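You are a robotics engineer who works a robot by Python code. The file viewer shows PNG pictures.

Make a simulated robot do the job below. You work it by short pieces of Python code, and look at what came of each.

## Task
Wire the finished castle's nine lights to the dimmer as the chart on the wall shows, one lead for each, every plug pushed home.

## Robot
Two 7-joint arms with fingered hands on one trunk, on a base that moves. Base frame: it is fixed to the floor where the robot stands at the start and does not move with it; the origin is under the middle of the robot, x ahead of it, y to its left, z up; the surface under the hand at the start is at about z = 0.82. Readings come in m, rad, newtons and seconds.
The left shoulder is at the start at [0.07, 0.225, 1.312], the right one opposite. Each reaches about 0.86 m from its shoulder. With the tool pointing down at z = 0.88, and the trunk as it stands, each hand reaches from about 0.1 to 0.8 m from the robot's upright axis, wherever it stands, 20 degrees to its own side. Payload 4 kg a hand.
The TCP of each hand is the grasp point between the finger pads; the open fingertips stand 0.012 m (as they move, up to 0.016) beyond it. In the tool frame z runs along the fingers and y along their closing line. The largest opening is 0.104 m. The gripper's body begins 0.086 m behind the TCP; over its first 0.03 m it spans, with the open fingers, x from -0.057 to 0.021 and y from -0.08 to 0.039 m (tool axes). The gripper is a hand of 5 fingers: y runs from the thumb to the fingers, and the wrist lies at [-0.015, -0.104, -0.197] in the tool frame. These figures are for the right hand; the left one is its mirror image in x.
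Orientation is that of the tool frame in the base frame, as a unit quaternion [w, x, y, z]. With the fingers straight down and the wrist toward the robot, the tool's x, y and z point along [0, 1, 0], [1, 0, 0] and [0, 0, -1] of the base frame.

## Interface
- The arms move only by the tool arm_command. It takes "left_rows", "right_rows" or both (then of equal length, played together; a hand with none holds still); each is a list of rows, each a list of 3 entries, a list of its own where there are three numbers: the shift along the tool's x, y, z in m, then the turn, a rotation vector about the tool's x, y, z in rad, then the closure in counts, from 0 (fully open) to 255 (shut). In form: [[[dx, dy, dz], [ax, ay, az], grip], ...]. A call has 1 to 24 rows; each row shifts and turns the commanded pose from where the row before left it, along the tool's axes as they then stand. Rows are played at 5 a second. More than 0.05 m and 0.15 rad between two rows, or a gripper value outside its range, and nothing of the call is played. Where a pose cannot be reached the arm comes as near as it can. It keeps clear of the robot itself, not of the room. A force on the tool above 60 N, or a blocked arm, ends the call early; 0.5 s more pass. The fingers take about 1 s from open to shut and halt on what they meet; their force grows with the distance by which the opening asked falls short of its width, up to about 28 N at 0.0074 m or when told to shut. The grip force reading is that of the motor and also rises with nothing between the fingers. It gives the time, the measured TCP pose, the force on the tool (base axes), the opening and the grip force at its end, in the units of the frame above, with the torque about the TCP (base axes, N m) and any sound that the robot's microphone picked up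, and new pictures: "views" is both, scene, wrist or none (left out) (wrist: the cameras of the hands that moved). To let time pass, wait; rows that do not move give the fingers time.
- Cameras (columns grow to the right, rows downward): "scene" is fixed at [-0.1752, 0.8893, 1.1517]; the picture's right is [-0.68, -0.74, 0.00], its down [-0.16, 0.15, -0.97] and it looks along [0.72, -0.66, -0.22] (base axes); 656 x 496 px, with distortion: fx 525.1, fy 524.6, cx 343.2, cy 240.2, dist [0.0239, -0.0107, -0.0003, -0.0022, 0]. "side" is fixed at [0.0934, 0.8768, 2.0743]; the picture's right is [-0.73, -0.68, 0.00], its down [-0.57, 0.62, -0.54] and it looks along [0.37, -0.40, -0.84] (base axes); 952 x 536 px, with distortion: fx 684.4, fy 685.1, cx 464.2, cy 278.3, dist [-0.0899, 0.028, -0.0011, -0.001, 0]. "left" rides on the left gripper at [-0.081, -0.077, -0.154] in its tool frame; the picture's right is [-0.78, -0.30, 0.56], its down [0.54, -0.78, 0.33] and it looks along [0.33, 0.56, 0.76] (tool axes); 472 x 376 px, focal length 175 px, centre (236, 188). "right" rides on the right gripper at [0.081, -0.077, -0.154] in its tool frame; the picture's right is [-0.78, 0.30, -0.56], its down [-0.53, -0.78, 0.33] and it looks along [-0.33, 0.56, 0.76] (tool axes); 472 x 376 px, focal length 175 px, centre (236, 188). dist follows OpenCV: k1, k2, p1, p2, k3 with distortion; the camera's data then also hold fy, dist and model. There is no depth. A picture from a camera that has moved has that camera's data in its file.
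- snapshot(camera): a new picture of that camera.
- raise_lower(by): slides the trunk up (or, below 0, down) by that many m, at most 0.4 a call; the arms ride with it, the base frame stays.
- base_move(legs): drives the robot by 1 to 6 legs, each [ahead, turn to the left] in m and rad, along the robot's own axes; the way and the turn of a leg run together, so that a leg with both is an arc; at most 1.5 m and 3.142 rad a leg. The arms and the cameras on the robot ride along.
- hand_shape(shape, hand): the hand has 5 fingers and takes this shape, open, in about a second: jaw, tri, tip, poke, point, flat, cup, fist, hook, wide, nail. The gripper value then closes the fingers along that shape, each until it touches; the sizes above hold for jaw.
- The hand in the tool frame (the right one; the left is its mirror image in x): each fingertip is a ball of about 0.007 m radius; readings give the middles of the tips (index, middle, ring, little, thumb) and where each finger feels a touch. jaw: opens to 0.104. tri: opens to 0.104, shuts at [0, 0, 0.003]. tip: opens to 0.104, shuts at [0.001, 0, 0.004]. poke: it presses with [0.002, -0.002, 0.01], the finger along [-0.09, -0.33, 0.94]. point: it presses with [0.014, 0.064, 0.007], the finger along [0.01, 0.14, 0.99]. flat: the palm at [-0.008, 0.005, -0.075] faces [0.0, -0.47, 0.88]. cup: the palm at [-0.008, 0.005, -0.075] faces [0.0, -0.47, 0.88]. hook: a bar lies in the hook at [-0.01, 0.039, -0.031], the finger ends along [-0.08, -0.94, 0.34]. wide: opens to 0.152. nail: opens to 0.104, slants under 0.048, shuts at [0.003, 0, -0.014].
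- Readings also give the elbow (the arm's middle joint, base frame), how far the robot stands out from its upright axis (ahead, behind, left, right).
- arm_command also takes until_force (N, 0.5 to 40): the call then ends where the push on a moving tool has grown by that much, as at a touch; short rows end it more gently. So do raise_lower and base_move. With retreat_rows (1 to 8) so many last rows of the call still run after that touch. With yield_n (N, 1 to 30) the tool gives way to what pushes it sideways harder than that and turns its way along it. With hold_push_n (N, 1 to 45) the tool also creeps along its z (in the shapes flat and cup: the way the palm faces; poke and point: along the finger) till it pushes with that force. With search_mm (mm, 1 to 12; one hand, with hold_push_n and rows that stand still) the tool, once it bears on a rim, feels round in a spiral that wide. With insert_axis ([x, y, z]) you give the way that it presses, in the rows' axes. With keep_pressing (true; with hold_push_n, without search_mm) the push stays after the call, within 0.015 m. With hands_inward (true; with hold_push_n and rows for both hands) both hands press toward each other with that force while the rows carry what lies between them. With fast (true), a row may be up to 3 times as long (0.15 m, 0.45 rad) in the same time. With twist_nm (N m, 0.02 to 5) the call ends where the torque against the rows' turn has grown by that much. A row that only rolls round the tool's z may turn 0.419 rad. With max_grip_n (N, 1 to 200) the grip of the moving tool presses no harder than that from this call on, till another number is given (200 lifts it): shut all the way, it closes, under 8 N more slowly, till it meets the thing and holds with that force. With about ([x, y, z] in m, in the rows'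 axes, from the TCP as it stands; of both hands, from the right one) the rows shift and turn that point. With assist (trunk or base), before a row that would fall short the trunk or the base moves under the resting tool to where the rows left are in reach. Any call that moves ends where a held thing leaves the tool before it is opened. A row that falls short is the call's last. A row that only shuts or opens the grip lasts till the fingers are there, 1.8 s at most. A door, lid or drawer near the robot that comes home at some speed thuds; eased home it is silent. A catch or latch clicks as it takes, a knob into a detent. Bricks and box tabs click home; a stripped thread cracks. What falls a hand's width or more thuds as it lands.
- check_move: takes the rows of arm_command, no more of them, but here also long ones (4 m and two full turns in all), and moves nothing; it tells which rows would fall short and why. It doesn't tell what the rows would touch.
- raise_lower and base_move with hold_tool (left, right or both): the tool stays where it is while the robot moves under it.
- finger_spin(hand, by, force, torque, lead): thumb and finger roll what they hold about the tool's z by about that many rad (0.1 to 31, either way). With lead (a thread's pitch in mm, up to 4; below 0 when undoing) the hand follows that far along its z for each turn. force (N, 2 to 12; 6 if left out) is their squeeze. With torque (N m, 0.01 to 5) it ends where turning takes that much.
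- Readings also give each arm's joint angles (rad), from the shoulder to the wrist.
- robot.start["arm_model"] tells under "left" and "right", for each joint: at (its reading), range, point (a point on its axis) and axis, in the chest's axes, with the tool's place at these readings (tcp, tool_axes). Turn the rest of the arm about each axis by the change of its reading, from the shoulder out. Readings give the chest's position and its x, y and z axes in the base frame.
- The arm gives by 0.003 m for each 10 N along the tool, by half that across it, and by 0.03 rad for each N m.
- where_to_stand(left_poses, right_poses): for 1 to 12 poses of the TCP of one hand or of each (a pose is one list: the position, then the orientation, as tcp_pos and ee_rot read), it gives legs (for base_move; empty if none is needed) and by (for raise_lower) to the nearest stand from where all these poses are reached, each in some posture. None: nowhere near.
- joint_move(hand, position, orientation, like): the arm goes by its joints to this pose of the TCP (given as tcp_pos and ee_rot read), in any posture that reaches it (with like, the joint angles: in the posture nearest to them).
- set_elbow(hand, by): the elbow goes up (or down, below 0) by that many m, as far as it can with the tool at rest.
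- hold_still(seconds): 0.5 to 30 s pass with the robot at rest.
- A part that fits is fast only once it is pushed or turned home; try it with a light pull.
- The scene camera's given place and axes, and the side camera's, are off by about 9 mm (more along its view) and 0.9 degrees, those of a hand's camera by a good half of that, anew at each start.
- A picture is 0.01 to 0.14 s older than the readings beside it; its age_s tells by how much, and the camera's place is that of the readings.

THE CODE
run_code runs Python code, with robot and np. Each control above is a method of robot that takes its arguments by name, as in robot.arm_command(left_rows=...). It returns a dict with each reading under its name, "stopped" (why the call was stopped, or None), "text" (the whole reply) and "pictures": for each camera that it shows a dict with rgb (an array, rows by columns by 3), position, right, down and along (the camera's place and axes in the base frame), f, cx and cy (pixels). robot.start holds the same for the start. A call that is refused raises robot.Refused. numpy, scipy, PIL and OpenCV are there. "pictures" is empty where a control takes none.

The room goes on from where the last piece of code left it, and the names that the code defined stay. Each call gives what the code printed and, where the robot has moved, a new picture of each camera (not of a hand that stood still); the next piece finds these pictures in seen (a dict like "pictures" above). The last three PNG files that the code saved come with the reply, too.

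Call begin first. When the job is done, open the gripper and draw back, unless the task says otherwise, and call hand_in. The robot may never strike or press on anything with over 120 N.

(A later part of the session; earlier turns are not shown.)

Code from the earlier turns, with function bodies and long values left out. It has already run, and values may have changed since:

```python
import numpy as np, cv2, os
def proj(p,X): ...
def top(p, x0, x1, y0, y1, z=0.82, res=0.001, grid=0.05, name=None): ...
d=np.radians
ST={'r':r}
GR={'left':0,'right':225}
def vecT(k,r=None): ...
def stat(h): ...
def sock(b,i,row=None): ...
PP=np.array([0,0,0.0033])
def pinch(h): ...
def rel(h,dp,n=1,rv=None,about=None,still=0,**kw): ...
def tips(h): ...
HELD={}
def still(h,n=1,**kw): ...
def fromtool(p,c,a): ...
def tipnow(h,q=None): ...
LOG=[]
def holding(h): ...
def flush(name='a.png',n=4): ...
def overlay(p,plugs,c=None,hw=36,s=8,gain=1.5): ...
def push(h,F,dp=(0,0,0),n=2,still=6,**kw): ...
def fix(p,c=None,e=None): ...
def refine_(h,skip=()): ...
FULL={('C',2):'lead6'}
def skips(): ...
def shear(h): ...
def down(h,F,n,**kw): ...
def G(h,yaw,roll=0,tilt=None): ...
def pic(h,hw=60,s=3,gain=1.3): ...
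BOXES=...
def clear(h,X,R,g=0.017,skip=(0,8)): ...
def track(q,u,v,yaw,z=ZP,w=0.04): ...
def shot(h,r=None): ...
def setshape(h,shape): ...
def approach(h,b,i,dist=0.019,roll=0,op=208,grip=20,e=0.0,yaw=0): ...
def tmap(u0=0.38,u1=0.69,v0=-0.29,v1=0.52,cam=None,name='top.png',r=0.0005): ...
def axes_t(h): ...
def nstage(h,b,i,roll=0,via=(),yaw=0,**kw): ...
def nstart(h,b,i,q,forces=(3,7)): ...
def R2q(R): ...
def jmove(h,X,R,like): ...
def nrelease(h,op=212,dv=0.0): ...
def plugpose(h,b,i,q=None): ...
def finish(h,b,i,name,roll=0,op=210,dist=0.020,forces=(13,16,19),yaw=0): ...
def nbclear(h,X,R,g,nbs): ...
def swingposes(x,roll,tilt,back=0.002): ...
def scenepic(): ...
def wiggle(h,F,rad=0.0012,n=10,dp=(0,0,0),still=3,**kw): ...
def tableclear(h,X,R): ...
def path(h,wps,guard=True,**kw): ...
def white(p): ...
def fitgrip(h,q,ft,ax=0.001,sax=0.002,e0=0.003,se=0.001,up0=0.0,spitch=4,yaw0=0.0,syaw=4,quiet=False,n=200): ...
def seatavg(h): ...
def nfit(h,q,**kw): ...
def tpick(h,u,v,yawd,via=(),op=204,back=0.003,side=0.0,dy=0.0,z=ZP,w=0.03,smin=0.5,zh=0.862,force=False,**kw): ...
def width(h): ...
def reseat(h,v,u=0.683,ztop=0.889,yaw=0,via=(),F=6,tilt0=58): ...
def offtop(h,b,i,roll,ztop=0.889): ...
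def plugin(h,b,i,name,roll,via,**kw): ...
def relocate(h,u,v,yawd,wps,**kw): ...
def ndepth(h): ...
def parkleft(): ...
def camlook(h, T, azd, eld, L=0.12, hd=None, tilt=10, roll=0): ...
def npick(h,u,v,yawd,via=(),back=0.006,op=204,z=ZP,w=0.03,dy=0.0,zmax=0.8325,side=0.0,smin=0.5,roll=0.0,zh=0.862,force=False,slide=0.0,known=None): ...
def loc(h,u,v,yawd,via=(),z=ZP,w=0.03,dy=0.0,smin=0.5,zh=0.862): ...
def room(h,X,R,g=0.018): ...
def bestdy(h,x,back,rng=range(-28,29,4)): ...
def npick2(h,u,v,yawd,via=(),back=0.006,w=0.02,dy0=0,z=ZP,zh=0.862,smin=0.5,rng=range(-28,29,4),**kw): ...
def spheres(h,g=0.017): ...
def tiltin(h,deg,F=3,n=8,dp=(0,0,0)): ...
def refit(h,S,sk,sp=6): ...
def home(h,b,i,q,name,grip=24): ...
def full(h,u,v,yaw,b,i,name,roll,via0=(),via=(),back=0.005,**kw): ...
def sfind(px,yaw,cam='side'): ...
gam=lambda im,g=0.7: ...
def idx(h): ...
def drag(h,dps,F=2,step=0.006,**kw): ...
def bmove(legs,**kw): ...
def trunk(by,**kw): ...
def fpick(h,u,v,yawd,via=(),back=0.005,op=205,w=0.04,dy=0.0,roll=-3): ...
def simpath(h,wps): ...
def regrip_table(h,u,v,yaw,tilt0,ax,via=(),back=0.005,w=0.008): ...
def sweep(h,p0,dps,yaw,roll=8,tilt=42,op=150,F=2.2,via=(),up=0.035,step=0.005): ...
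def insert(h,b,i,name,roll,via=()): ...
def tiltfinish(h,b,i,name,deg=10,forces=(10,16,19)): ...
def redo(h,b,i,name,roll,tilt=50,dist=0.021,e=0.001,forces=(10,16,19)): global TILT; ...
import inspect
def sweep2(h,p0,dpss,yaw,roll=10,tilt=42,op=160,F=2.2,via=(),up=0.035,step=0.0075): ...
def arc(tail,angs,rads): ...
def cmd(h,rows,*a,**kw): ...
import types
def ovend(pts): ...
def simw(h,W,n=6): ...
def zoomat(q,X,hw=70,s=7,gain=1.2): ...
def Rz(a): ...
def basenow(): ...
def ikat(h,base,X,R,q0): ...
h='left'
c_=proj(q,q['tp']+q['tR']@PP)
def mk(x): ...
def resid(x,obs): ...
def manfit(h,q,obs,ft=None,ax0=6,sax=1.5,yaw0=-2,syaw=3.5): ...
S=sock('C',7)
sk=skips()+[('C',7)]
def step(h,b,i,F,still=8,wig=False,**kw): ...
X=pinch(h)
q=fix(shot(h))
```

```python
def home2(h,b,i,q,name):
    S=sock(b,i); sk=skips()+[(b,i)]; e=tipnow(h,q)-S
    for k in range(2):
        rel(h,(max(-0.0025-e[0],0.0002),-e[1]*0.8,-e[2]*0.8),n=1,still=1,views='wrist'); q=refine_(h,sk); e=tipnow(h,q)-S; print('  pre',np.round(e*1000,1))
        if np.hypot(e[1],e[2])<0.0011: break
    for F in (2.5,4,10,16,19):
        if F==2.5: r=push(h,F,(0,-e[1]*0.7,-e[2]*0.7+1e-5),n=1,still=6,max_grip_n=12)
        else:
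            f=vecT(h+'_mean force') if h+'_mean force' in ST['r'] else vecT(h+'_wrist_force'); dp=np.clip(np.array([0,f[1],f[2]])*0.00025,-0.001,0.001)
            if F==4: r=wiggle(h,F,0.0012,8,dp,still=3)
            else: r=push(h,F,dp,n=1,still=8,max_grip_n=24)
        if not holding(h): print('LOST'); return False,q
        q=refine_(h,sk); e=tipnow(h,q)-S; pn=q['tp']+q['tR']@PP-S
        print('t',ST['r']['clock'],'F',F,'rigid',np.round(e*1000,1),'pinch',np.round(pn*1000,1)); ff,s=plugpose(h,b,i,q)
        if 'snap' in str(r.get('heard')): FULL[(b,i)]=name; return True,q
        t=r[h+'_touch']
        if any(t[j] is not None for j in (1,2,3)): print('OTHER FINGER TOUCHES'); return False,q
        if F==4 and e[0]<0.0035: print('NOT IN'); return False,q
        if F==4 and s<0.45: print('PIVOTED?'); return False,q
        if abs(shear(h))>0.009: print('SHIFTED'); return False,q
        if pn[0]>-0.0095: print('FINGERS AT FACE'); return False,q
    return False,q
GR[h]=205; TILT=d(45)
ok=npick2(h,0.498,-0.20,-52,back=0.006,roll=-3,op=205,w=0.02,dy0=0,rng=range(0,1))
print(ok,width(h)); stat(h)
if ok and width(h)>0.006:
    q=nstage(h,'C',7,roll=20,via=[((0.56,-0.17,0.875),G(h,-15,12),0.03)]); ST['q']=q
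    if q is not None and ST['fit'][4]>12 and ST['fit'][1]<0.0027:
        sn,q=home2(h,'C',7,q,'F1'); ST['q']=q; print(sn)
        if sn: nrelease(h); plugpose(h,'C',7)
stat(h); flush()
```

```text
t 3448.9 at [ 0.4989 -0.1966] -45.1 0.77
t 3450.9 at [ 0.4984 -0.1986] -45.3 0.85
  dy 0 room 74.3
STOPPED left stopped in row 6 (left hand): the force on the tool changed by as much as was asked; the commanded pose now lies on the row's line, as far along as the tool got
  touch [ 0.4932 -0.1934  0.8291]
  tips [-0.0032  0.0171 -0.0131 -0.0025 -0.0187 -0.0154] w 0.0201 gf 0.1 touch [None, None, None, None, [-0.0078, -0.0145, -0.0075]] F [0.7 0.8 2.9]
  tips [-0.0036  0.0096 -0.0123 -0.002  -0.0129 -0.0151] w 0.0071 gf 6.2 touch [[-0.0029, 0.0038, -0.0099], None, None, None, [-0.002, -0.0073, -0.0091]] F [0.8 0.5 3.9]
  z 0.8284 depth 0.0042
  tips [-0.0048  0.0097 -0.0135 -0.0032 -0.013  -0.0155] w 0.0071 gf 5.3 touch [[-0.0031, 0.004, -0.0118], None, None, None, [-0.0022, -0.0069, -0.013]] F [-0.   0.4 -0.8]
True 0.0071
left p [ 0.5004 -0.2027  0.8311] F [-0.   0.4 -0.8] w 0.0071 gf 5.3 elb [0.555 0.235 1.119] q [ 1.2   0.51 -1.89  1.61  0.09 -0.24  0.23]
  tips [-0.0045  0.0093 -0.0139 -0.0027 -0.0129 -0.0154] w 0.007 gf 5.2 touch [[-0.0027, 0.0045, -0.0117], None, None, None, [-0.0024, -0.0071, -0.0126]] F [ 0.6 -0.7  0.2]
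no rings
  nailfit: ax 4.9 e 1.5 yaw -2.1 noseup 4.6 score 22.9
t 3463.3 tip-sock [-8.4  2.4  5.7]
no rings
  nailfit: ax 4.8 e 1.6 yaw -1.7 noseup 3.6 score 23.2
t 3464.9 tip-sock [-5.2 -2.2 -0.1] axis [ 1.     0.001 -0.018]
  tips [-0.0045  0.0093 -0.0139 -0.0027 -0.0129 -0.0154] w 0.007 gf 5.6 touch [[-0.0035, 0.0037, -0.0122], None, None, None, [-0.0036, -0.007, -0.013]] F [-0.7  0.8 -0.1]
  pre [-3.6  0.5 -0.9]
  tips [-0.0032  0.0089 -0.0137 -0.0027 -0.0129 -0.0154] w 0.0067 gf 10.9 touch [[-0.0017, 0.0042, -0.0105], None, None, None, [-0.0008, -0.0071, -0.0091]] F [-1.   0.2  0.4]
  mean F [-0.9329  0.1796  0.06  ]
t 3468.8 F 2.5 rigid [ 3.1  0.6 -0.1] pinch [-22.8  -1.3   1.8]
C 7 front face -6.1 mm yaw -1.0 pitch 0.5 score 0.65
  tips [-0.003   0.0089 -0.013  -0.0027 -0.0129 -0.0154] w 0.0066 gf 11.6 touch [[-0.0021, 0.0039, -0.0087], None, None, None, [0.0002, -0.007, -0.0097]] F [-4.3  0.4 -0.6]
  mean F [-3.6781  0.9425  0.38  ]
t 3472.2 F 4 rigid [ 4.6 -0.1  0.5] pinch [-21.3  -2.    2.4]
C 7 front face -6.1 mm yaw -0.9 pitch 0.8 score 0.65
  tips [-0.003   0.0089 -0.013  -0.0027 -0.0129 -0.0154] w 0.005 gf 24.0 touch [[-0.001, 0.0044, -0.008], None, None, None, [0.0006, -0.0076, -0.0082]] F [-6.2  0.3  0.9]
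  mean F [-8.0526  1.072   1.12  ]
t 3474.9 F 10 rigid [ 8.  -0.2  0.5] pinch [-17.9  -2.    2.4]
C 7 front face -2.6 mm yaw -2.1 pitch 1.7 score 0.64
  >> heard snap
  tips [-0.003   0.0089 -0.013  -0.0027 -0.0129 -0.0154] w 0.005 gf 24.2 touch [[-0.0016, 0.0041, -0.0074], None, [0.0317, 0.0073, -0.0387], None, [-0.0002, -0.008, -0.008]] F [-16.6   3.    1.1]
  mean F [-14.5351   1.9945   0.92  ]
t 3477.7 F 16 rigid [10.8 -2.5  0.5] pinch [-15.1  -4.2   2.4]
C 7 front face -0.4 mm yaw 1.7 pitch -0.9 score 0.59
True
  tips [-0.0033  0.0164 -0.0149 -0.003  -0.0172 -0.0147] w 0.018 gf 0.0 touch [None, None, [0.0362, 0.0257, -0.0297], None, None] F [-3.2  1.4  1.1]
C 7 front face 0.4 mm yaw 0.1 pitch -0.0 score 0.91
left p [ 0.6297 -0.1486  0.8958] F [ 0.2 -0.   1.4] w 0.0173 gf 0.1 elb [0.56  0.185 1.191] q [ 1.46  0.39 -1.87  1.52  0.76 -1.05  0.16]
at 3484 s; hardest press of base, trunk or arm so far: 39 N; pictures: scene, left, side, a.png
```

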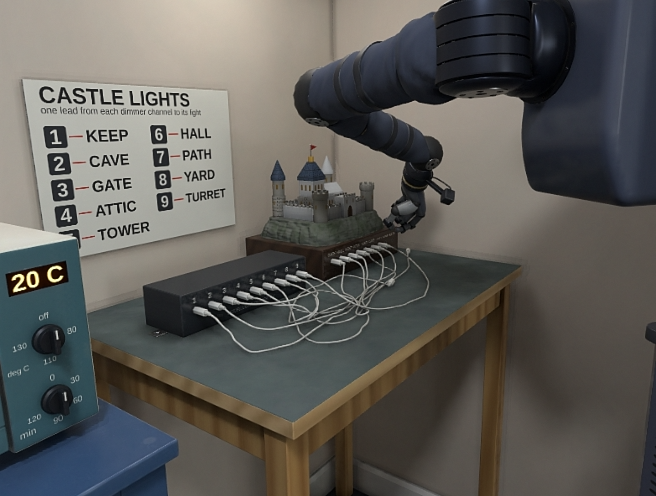

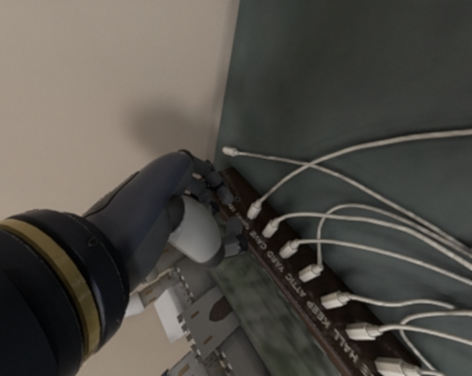

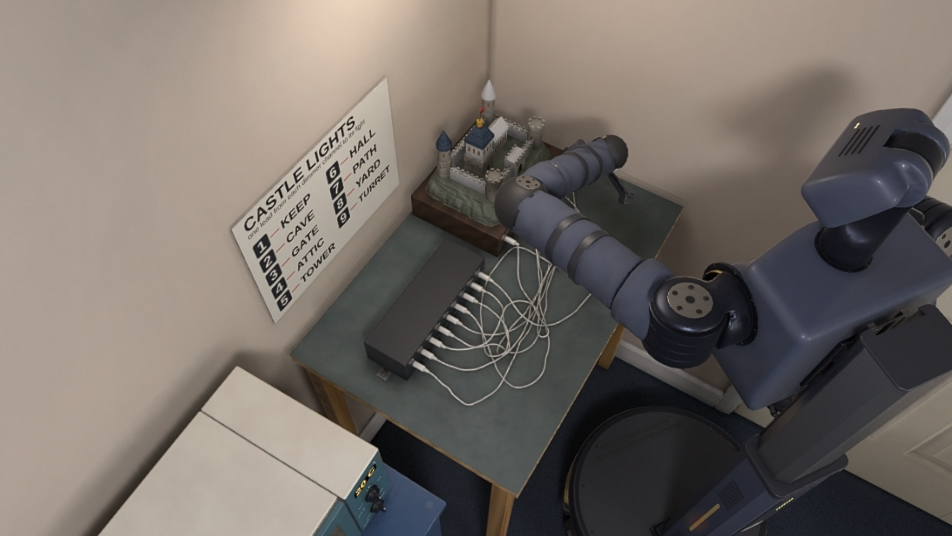

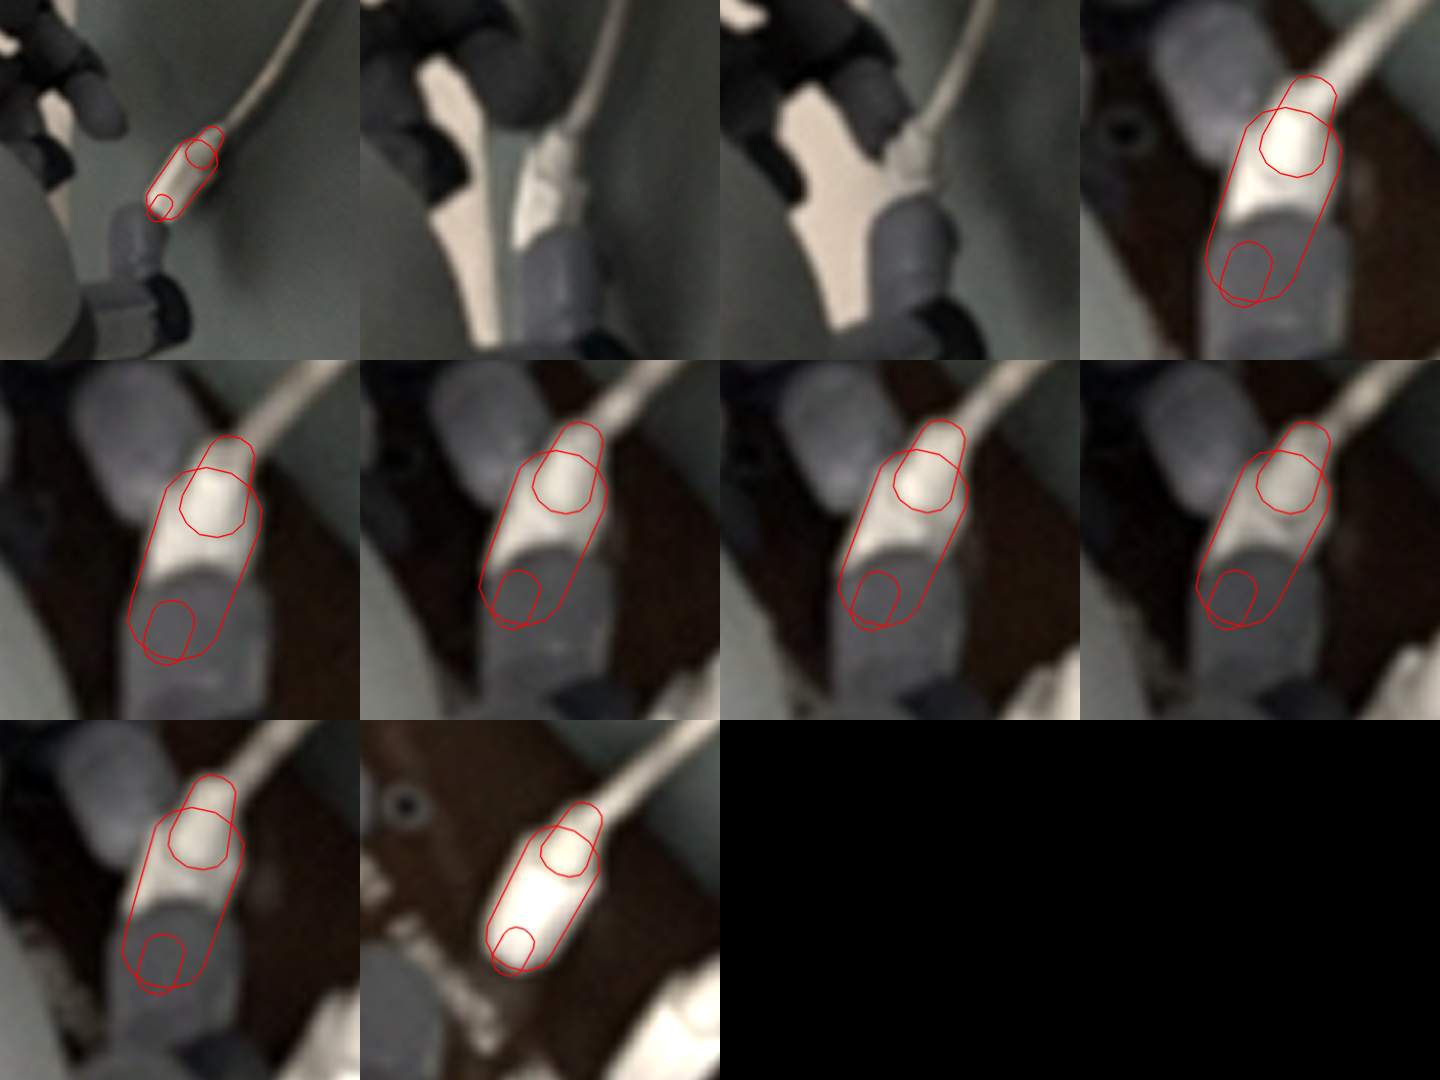

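```python
GR[h]=205
path(h,[((0.585,-0.19,0.915),G(h,-10,10,45)),((0.56,-0.215,0.885),G(h,-40,0,44))],tail=1,views='wrist'); q=fix(shot(h)); stat(h)
top(q,0.42,0.68,-0.32,-0.05,z=0.826,res=0.0003,grid=0.02,name='top.png')
x,s=track(q,0.63,-0.25,d(-60),w=0.04); print(x[:2],np.degrees(x[2]),s)
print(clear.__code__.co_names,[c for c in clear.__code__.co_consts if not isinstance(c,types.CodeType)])
```

```text
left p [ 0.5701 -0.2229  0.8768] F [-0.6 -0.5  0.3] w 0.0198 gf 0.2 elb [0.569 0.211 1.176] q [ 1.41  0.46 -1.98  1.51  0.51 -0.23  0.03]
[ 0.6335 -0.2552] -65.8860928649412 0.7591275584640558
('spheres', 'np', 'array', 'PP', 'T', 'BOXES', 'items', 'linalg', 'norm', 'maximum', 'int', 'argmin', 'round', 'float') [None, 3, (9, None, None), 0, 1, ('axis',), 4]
at 3491 s; hardest press of base, trunk or arm so far: 39 N; pictures: scene, left, side, top.png
```

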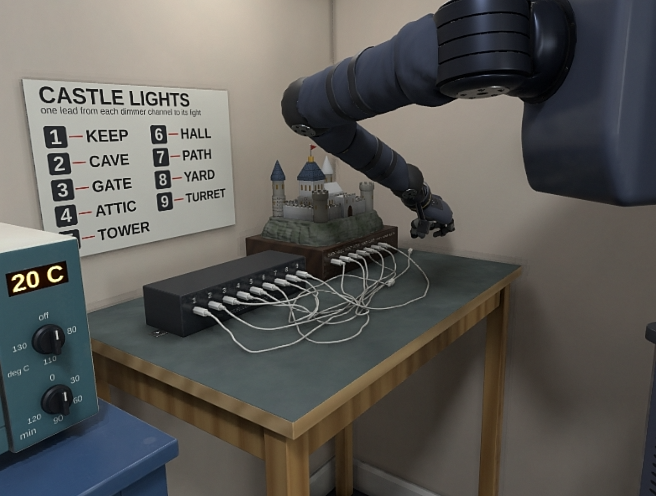

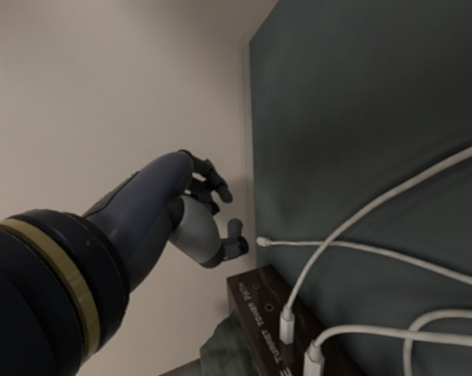

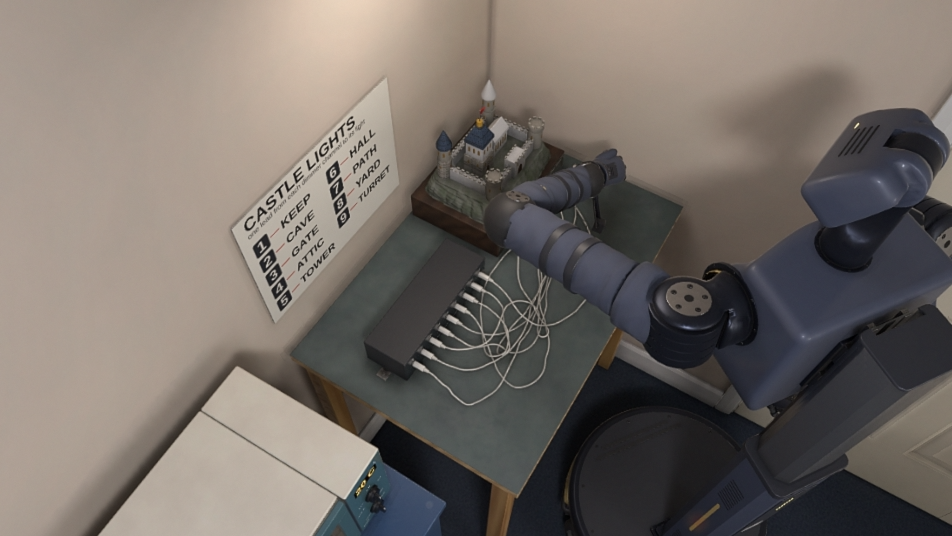

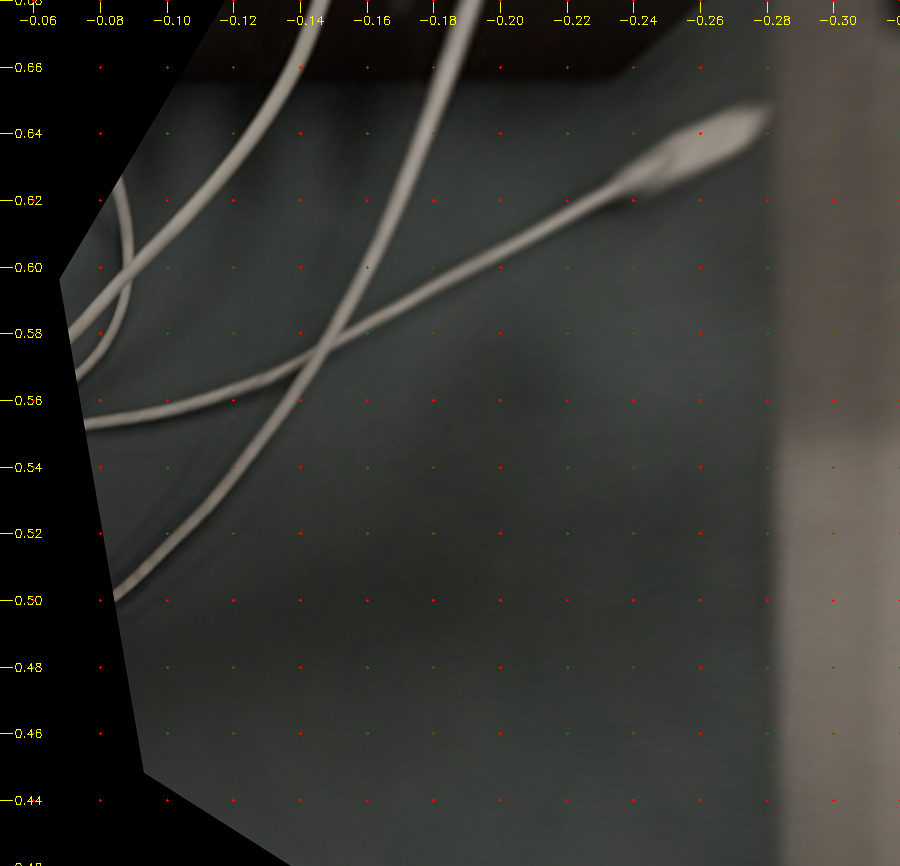

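```python
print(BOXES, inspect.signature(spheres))
sp=spheres(h,0.0); print(type(sp), np.round(np.array(sp),3) if not isinstance(sp,tuple) else [np.round(np.array(a),3) for a in sp])
for yaw,roll,tilt in ((0,0,50),(0,0,60),(-20,0,55),(-30,0,55),(-20,8,55)):
    for X in ((0.622,-0.20,0.829),(0.630,-0.215,0.829)):
        print(yaw,roll,tilt,X,clear(h,np.array(X),G(h,yaw,roll,tilt),0.0065,skip=()))
```

```text
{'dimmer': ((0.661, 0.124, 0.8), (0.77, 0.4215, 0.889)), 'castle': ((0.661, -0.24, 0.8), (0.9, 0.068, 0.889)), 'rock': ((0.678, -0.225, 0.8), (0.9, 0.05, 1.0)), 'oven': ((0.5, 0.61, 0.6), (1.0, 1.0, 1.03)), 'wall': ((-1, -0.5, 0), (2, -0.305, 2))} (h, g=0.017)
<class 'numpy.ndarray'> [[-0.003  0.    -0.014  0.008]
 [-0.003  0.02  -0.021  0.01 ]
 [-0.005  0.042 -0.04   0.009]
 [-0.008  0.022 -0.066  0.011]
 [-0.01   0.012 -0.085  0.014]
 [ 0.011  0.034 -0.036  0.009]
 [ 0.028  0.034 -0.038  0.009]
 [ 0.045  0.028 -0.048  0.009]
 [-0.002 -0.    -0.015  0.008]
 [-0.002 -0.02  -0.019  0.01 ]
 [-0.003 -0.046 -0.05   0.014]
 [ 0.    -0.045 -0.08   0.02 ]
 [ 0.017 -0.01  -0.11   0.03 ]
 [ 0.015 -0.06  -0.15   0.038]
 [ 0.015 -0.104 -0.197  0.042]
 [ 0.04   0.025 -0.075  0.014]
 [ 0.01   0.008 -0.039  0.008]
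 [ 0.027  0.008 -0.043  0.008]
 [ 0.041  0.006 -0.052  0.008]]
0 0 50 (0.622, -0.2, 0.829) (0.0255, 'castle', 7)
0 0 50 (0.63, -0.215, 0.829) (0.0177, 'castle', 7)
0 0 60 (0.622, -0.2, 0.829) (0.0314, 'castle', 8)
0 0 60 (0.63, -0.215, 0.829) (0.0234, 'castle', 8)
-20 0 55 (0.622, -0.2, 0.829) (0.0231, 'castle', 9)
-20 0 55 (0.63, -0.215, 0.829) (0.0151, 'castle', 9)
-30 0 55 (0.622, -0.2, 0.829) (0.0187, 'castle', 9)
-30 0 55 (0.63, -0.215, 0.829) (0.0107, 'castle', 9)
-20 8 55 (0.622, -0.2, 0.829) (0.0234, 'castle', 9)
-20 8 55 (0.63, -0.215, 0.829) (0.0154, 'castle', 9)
at 3491 s; hardest press of base, trunk or arm so far: 39 N; pictures: none, as the robot has not moved
```

```python
sweep2(h,(0.628,-0.212),[[(-0.08,0.02,0),(-0.07,0.06,0)]],-15,roll=0,tilt=48,op=250,via=[((0.60,-0.21,0.885),G(h,-15,0,48))],up=0.03)
GR[h]=205
path(h,[((0.52,-0.19,0.885),G(h,-45,0,44))],tail=1,views='wrist'); q=fix(shot(h)); stat(h)
top(q,0.40,0.68,-0.32,-0.02,z=0.826,res=0.0003,grid=0.02,name='top.png')
x,s=track(q,0.52,-0.215,d(-60),w=0.05); print(x[:2],np.degrees(x[2]),s); flush()
```

```text
STOPPED left stopped in row 6 (left hand): the force on the tool changed by as much as was asked; the commanded pose now lies on the row's line, as far along as the tool got
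  index [ 0.6291 -0.2134  0.828 ]
Traceback (most recent call last):
  File "code183", line 6, in drag
    return cmd(h,rows+[[[0,0,0],[0,0,0],GR[h]]],hold_push_n=F,insert_axis=(R.T@[0,0,-1.]).tolist(),ok=True,**kw)
  File "code255", line 8, in cmd
    r=_cmd1(h,rows,*a,**kw)
  File "code129", line 2, in cmd
    r=_cmd0(h,rows,ok=ok,**kw)
  File "code10", line 5, in cmd
    r=robot.arm_command(**{h+'_rows':rows},**kw); ST['r']=r
Refused: the rows must be a list of 1 to 24 entries
at 3502 s; hardest press of base, trunk or arm so far: 39 N; pictures: scene, left, side
```

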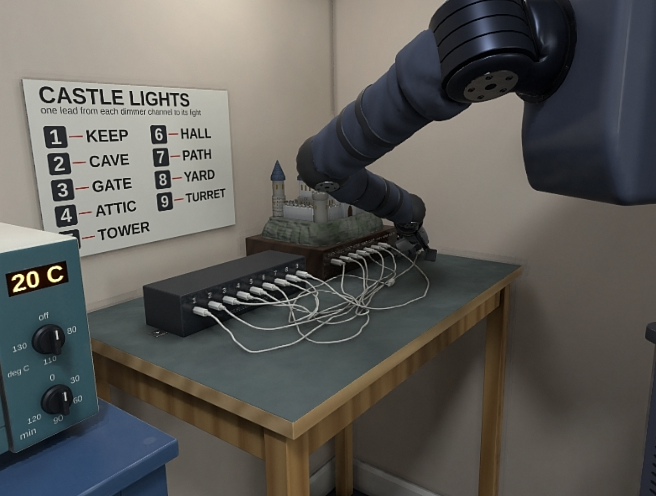

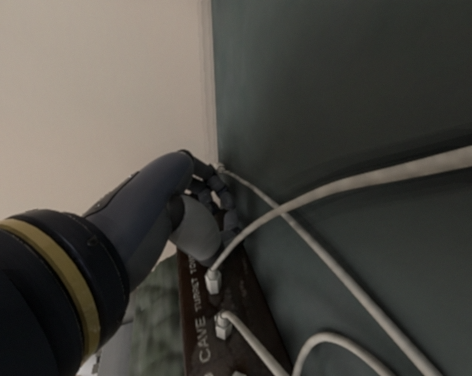

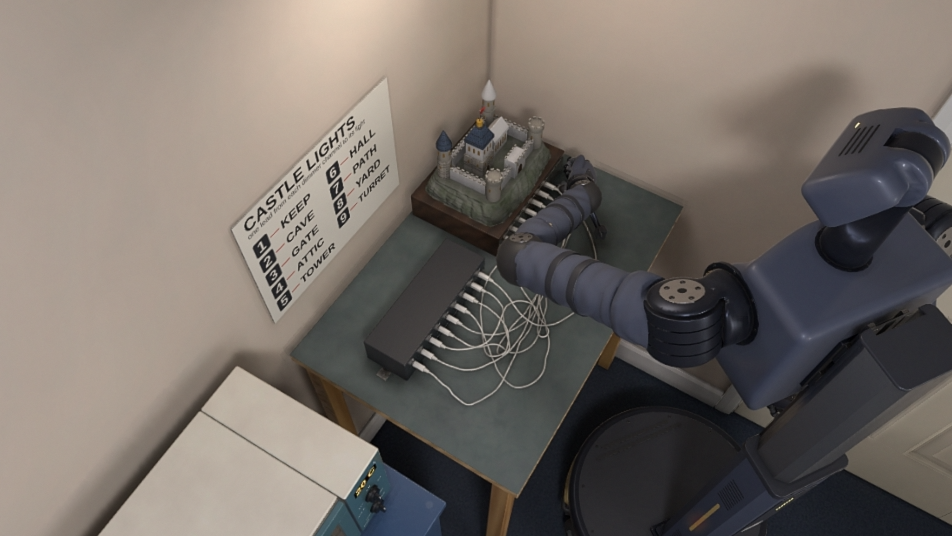

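```python
drag(h,[(-0.08,0.02,0),(-0.07,0.06,0)],F=2.2,step=0.009,views='wrist'); print(idx(h)); pic(h,70,3)
rel(h,(0,0,0.03),n=3,still=0,ok=True); GR[h]=205
path(h,[((0.52,-0.19,0.885),G(h,-45,0,44))],tail=1,views='wrist'); q=fix(shot(h)); stat(h)
top(q,0.40,0.68,-0.32,-0.02,z=0.826,res=0.0003,grid=0.02,name='top.png')
x,s=track(q,0.52,-0.215,d(-60),w=0.05); print(x[:2],np.degrees(x[2]),s); flush()
```

```text
[ 0.479  -0.1334  0.8266]
left p [ 0.5262 -0.1992  0.8755] F [ 0.5  0.8 -0.5] w 0.0192 gf 0.0 elb [0.57  0.238 1.164] q [ 1.35  0.54 -1.92  1.67  0.49 -0.28 -0.08]
[ 0.5195 -0.2598] -76.84080980615028 0.7229867614678178
at 3516 s; hardest press of base, trunk or arm so far: 39 N; pictures: scene, left, side, top.png, a.png
```

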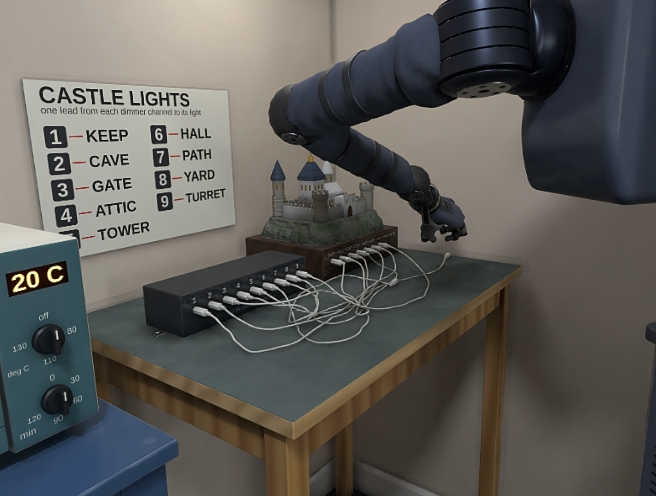

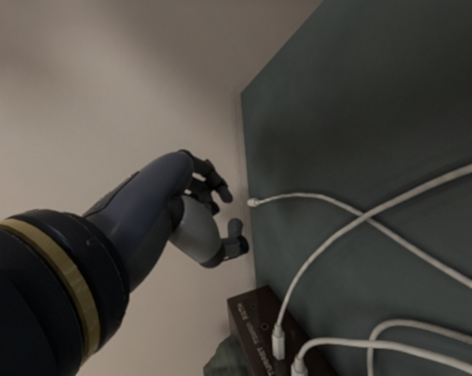

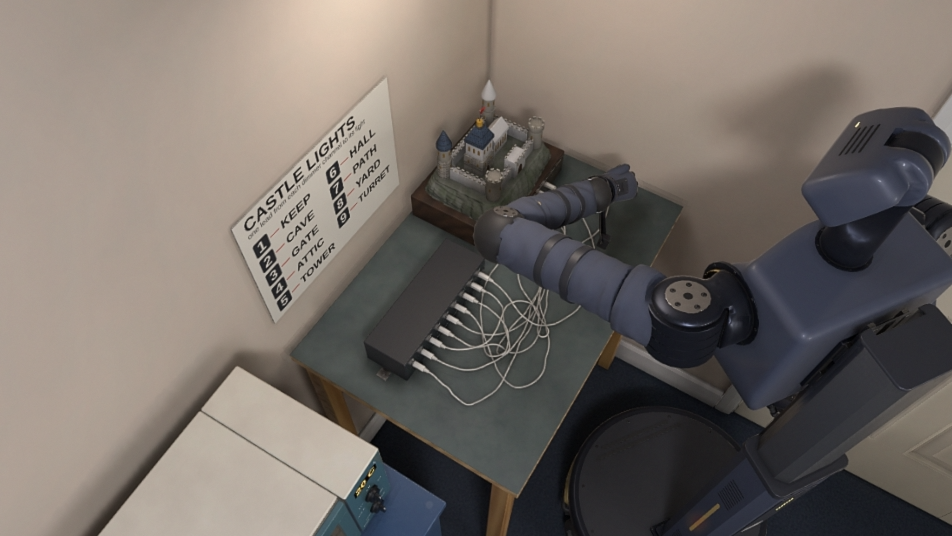

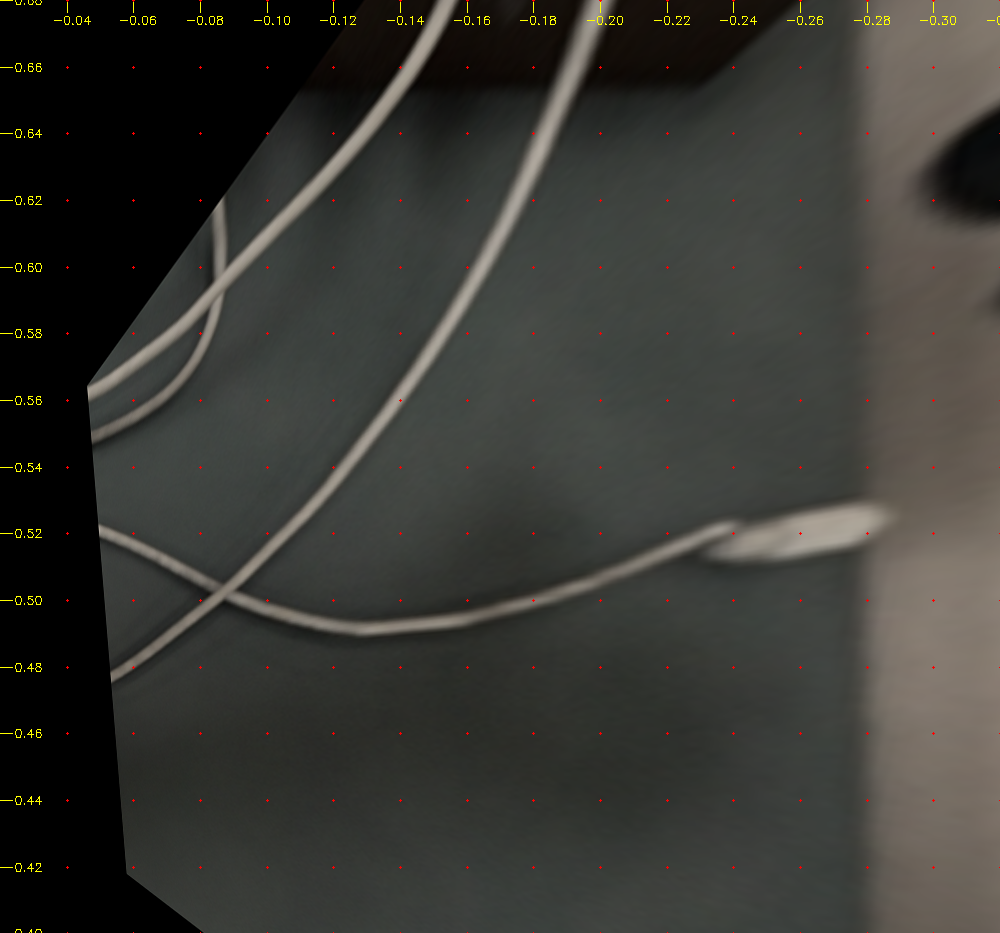

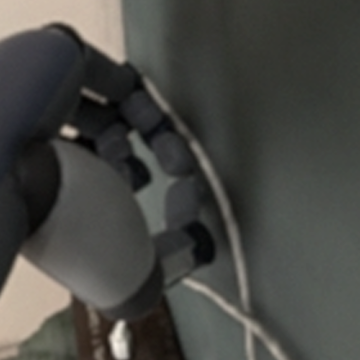

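```python
GR[h]=205; TILT=d(45)
c=clear(h,np.array([0.519,-0.256,0.8284]),G(h,-77,-3),0.018); print(c, clear(h,np.array([0.519,-0.26,0.862]),G(h,-77,0,32),0.018))
if c[0]>0.003:
    ok=npick2(h,0.5195,-0.26,-77,back=0.006,roll=-3,op=205,w=0.02,dy0=0,rng=range(0,1))
    print(ok,width(h)); stat(h)
    if ok and width(h)>0.006:
        q=nstage(h,'C',8,roll=20,via=[((0.535,-0.235,0.862),G(h,-50,3),0.03),((0.57,-0.195,0.875),G(h,-15,12),0.03)]); ST['q']=q
        if q is not None and ST['fit'][4]>12 and ST['fit'][1]<0.0027:
            sn,q=home2(h,'C',8,q,'leadD'); ST['q']=q; print(sn)
            if sn: nrelease(h); plugpose(h,'C',8)
stat(h); flush()
```

```text
(0.025, 'wall', 7) (0.0079, 'wall', 7)
t 3522.5 at [ 0.5363 -0.2665] -83.5 0.79
t 3524.2 at [ 0.5362 -0.2671] -83.5 0.78
  dy 0 room 10.6
STOPPED left stopped in row 5 (left hand): the force on the tool changed by as much as was asked; the commanded pose now lies on the row's line, as far along as the tool got
  touch [ 0.535  -0.2621  0.8283]
  tips [-0.0034  0.0171 -0.0128 -0.0018 -0.0179 -0.0152] w 0.0197 gf 0.1 touch [None, None, None, None, [-0.0084, -0.0131, -0.0078]] F [0.  0.2 3.7]
  tips [-0.004   0.0085 -0.0132 -0.0016 -0.0133 -0.0156] w 0.0061 gf 4.0 touch [[-0.0028, 0.0041, -0.0103], None, None, None, [-0.0023, -0.0079, -0.0095]] F [-0.  -0.6  1.6]
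  z 0.8283 depth 0.0045
  tips [-0.0023  0.0091 -0.0132 -0.0036 -0.013  -0.0157] w 0.0061 gf 5.5 touch [[-0.0017, 0.0043, -0.0101], None, None, None, [-0.0004, -0.0079, -0.0104]] F [ 0.8  0.4 -0.1]
True 0.0061
left p [ 0.5356 -0.273   0.8323] F [ 0.8  0.4 -0.1] w 0.0061 gf 5.5 elb [0.514 0.109 1.136] q [ 1.31  0.1  -2.12  0.66 -0.03  0.94  0.27]
  tips [-0.0023  0.0091 -0.0132 -0.0021 -0.0132 -0.015 ] w 0.0055 gf 5.3 touch [[-0.0005, 0.004, -0.0091], None, None, None, [-0.0006, -0.0078, -0.0103]] F [0.9 0.9 0. ]
no rings
  nailfit: ax 4.3 e 2.5 yaw -1.1 noseup 6.6 score 23.1
t 3537.4 tip-sock [-10.4   1.2   4.7]
no rings
  nailfit: ax 4.5 e 2.5 yaw -1.0 noseup 6.1 score 23.4
t 3539.5 tip-sock [-5.1  0.4  1.1] axis [ 1.    -0.002 -0.004]
  tips [-0.0023  0.0091 -0.0132 -0.0021 -0.0132 -0.015 ] w 0.0055 gf 5.5 touch [[-0.0002, 0.0046, -0.009], None, None, None, [-0.0016, -0.008, -0.01]] F [ 1.1 -0.   0.1]
  pre [-1.3 -0.4  0.4]
  tips [-0.0023  0.0091 -0.0132 -0.0021 -0.0132 -0.015 ] w 0.0054 gf 8.1 touch [[-0.001, 0.0038, -0.0088], None, None, None, [0.0003, -0.0075, -0.0094]] F [-2.9 -1.1  0.1]
  mean F [-0.9502  0.1423  0.18  ]
t 3543.6 F 2.5 rigid [ 3.2 -0.  -1.2] pinch [-22.9  -2.4   0.5]
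C 8 front face -8.7 mm yaw -3.1 pitch 2.0 score 0.61
  tips [-0.004   0.0094 -0.0128 -0.0038 -0.0128 -0.0156] w 0.0055 gf 11.7 touch [[-0.0006, 0.0041, -0.008], None, None, None, [-0.0001, -0.008, -0.0094]] F [-3.7  0.5 -0.7]
  mean F [-4.0545  0.0985 -0.02  ]
t 3546.9 F 4 rigid [ 6.1 -0.3 -0.4] pinch [-20.   -2.6   1.3]
C 8 front face -5.9 mm yaw -3.7 pitch 2.5 score 0.58
  tips [-0.0044  0.0089 -0.0133 -0.0038 -0.0128 -0.0156] w 0.0043 gf 24.2 touch [[-0.0019, 0.0045, -0.0073], None, None, None, [0.0004, -0.0078, -0.0088]] F [-9.9  1.1  1.7]
  mean F [-7.9604  1.0747  1.34  ]
t 3549.6 F 10 rigid [ 7.7 -1.1  0.7] pinch [-18.4  -3.5   2.5]
C 8 front face -5.3 mm yaw -1.9 pitch 1.5 score 0.61
  tips [-0.0044  0.0089 -0.0133 -0.0038 -0.0128 -0.0156] w 0.004 gf 24.5 touch [[-0.0005, 0.003, -0.0068], None, [0.0333, 0.0115, -0.0354], None, [-0.0005, -0.0071, -0.0079]] F [-16.1   3.2   0.8]
  mean F [-15.0478   2.9283   1.09  ]
t 3552.4 F 16 rigid [10.2 -1.2  1. ] pinch [-15.9  -3.2   2.6]
C 8 front face -3.7 mm yaw -2.2 pitch 1.7 score 0.63
OTHER FINGER TOUCHES
False
left p [ 0.656  -0.1811  0.8549] F [-16.1   3.2   0.8] w 0.004 gf 24.5 elb [0.545 0.141 1.183] q [ 1.44  0.24 -2.    1.22  0.87 -0.85  0.12]
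at 3553 s; hardest press of base, trunk or arm so far: 39 N; pictures: scene, left, side, a.png
```

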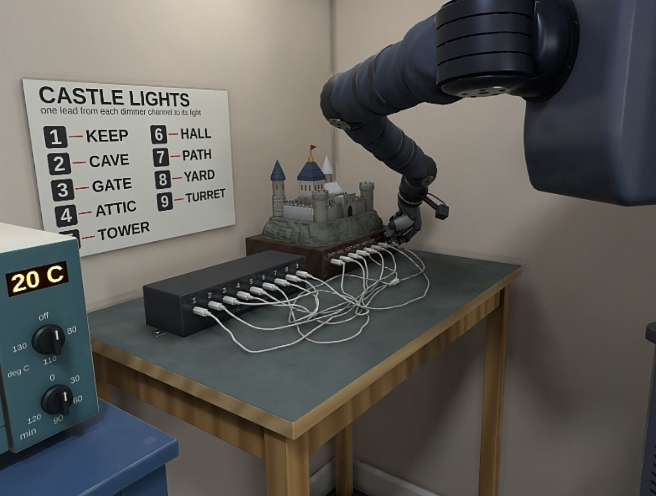

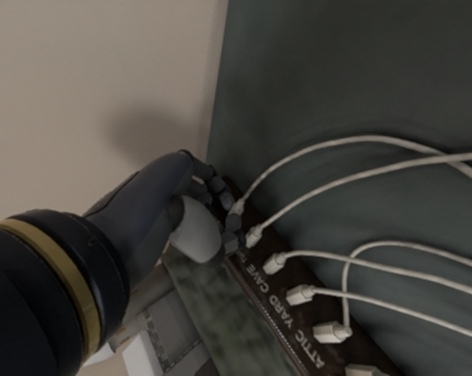

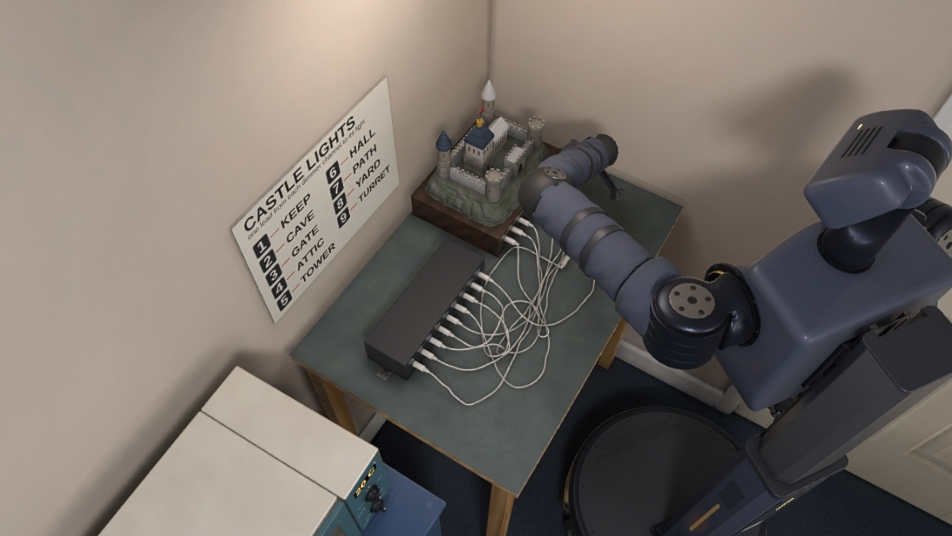

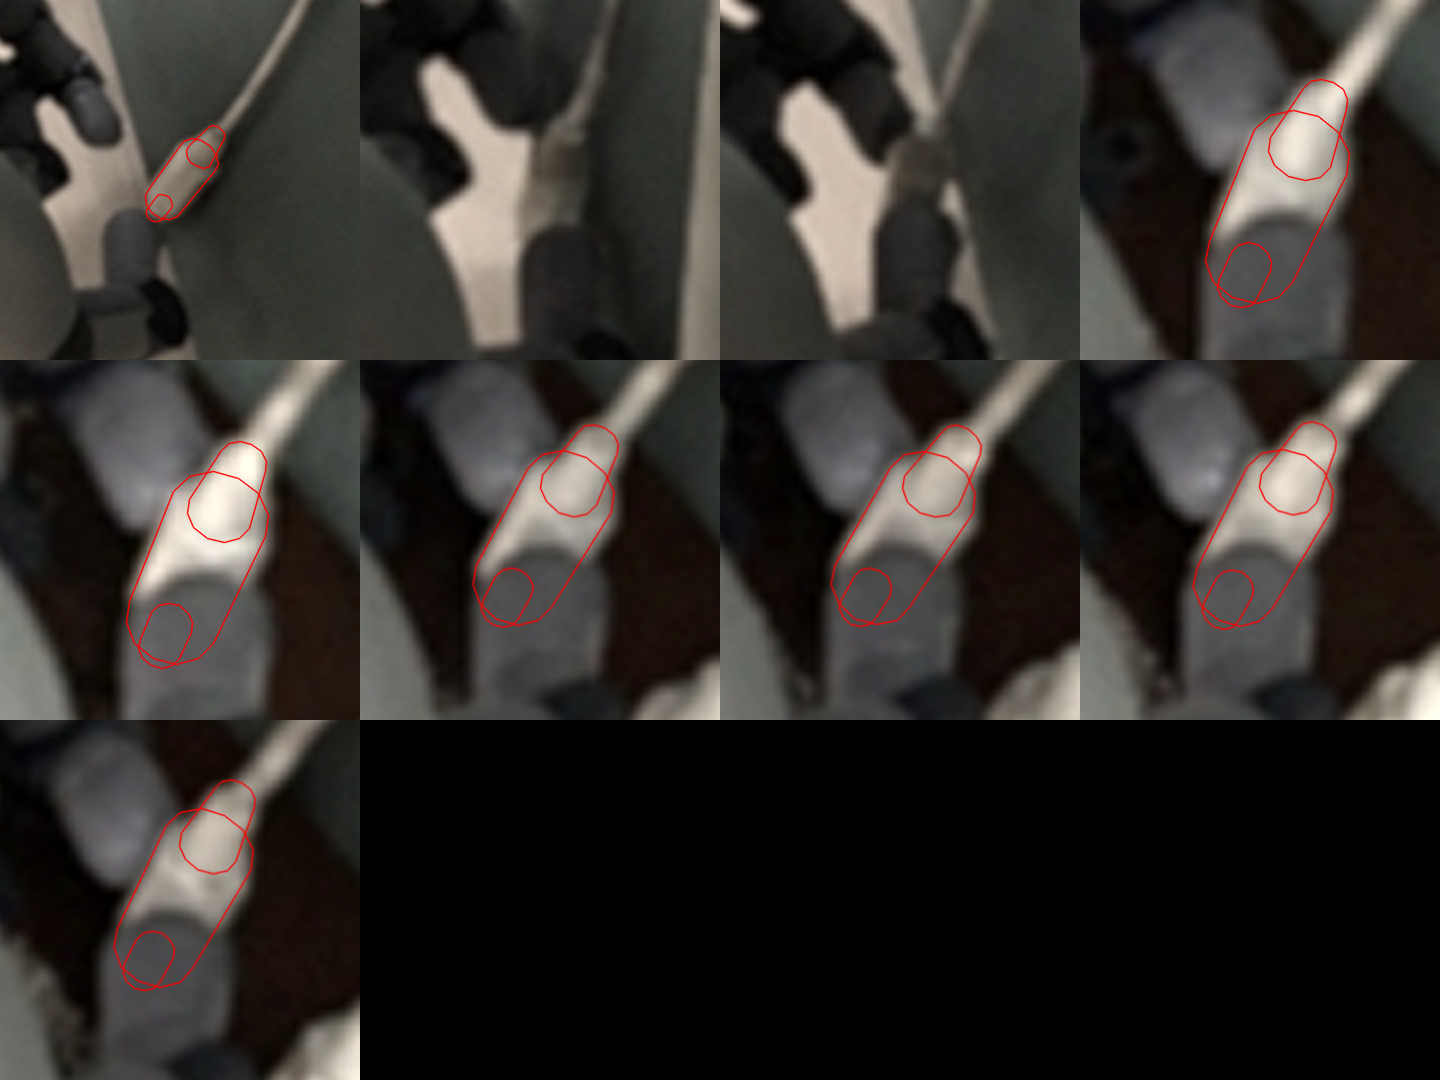

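```python
o=redo(h,'C',8,'leadD',20,tilt=52); print(o, FULL.get(('C',8)))
stat(h); flush()
```

```text
servo err [ 0.1 -0.2  0.6] F [-0.   0.4  0.2]
C 8 front face -4.4 mm yaw -3.3 pitch 2.1 score 0.69
  tips [-0.0025  0.0093 -0.0134 -0.0031 -0.0123 -0.0158] w 0.0073 gf 21.9 touch [[0.0002, 0.0048, -0.0077], None, None, None, [-0.0013, -0.0065, -0.0107]] F [-1.3 -2.4  0.2]
  >> heard snap
  tips [-0.0039  0.0101 -0.0138 -0.0045 -0.0128 -0.0162] w 0.0079 gf 23.8 touch [[-0.0006, 0.0051, -0.0086], None, None, None, [-0.0002, -0.0072, -0.0101]] F [-9.8 -0.2  0.5]
  mean F [-8.0228 -0.889   0.42  ]
F 10 pinch [-18.   -1.7   0.7]
C 8 front face -3.3 mm yaw -1.3 pitch 1.3 score 0.56
True leadD
left p [ 0.6561 -0.179   0.8546] F [-9.8 -0.2  0.5] w 0.0079 gf 23.8 elb [0.538 0.136 1.176] q [ 1.43  0.22 -2.05  1.3   0.58 -0.95  0.3 ]
at 3571 s; hardest press of base, trunk or arm so far: 39 N; pictures: scene, left, side, a.png
```

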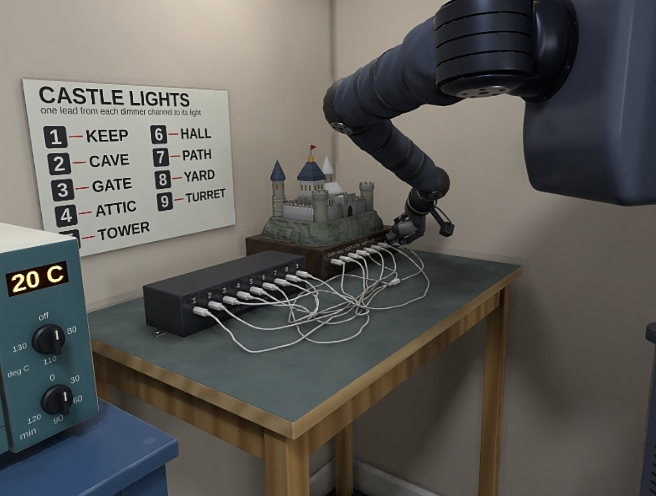

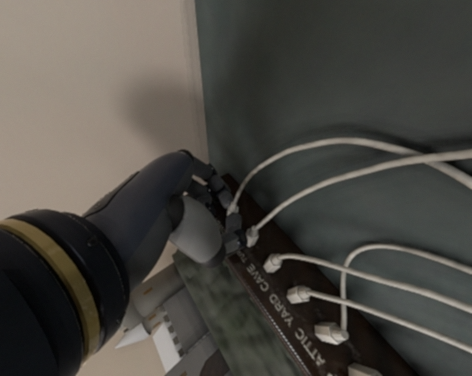

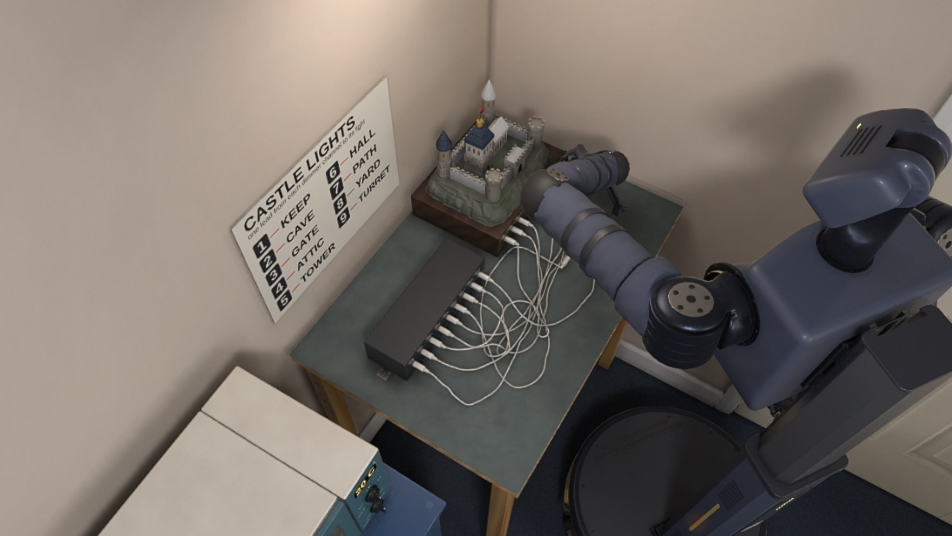

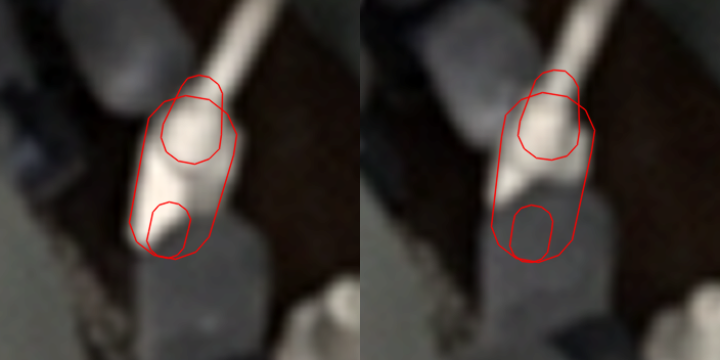

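```python
r=push(h,14,(0,0,1e-5),n=1,still=5,max_grip_n=24); print(np.round((pinch(h)-sock('C',8))*1000,1))
nrelease(h); plugpose(h,'C',8); plugpose(h,'C',7)
GR[h]=205
path(h,[((0.59,-0.14,0.93),G(h,0,10,45)),((0.54,-0.02,0.905),G(h,-20,5,44))],tail=1,views='wrist'); q=fix(shot(h)); stat(h)
top(q,0.42,0.68,-0.16,0.16,z=0.828,res=0.0003,grid=0.02,name='top.png'); flush()
```

```text
tips [-0.0039  0.0101 -0.0138 -0.0024 -0.0128 -0.0164] w 0.0074 gf 24.3 touch [[-0.0006, 0.0042, -0.0093], None, None, None, [-0.0017, -0.0077, -0.0101]] F [-14.4   0.    2.2]
  mean F [-12.5485   0.0946   0.91  ]
[-17.3  -0.8   0.6]
  tips [-0.0038  0.018  -0.0131 -0.0017 -0.0172 -0.0155] w 0.0181 gf 0.0 touch None F [-0.4 -0.2 -1.5]
C 8 front face -0.2 mm yaw 0.4 pitch 0.0 score 0.93
C 7 front face -0.1 mm yaw -0.6 pitch 0.3 score 0.90
left p [ 0.5509 -0.0256  0.8932] F [0.9 0.6 0.1] w 0.0199 gf 0.0 elb [0.569 0.356 1.203] q [ 1.47  0.91 -2.12  2.19  0.05 -0.78  0.49]
at 3586 s; hardest press of base, trunk or arm so far: 39 N; pictures: scene, left, side, top.png, a.png
```

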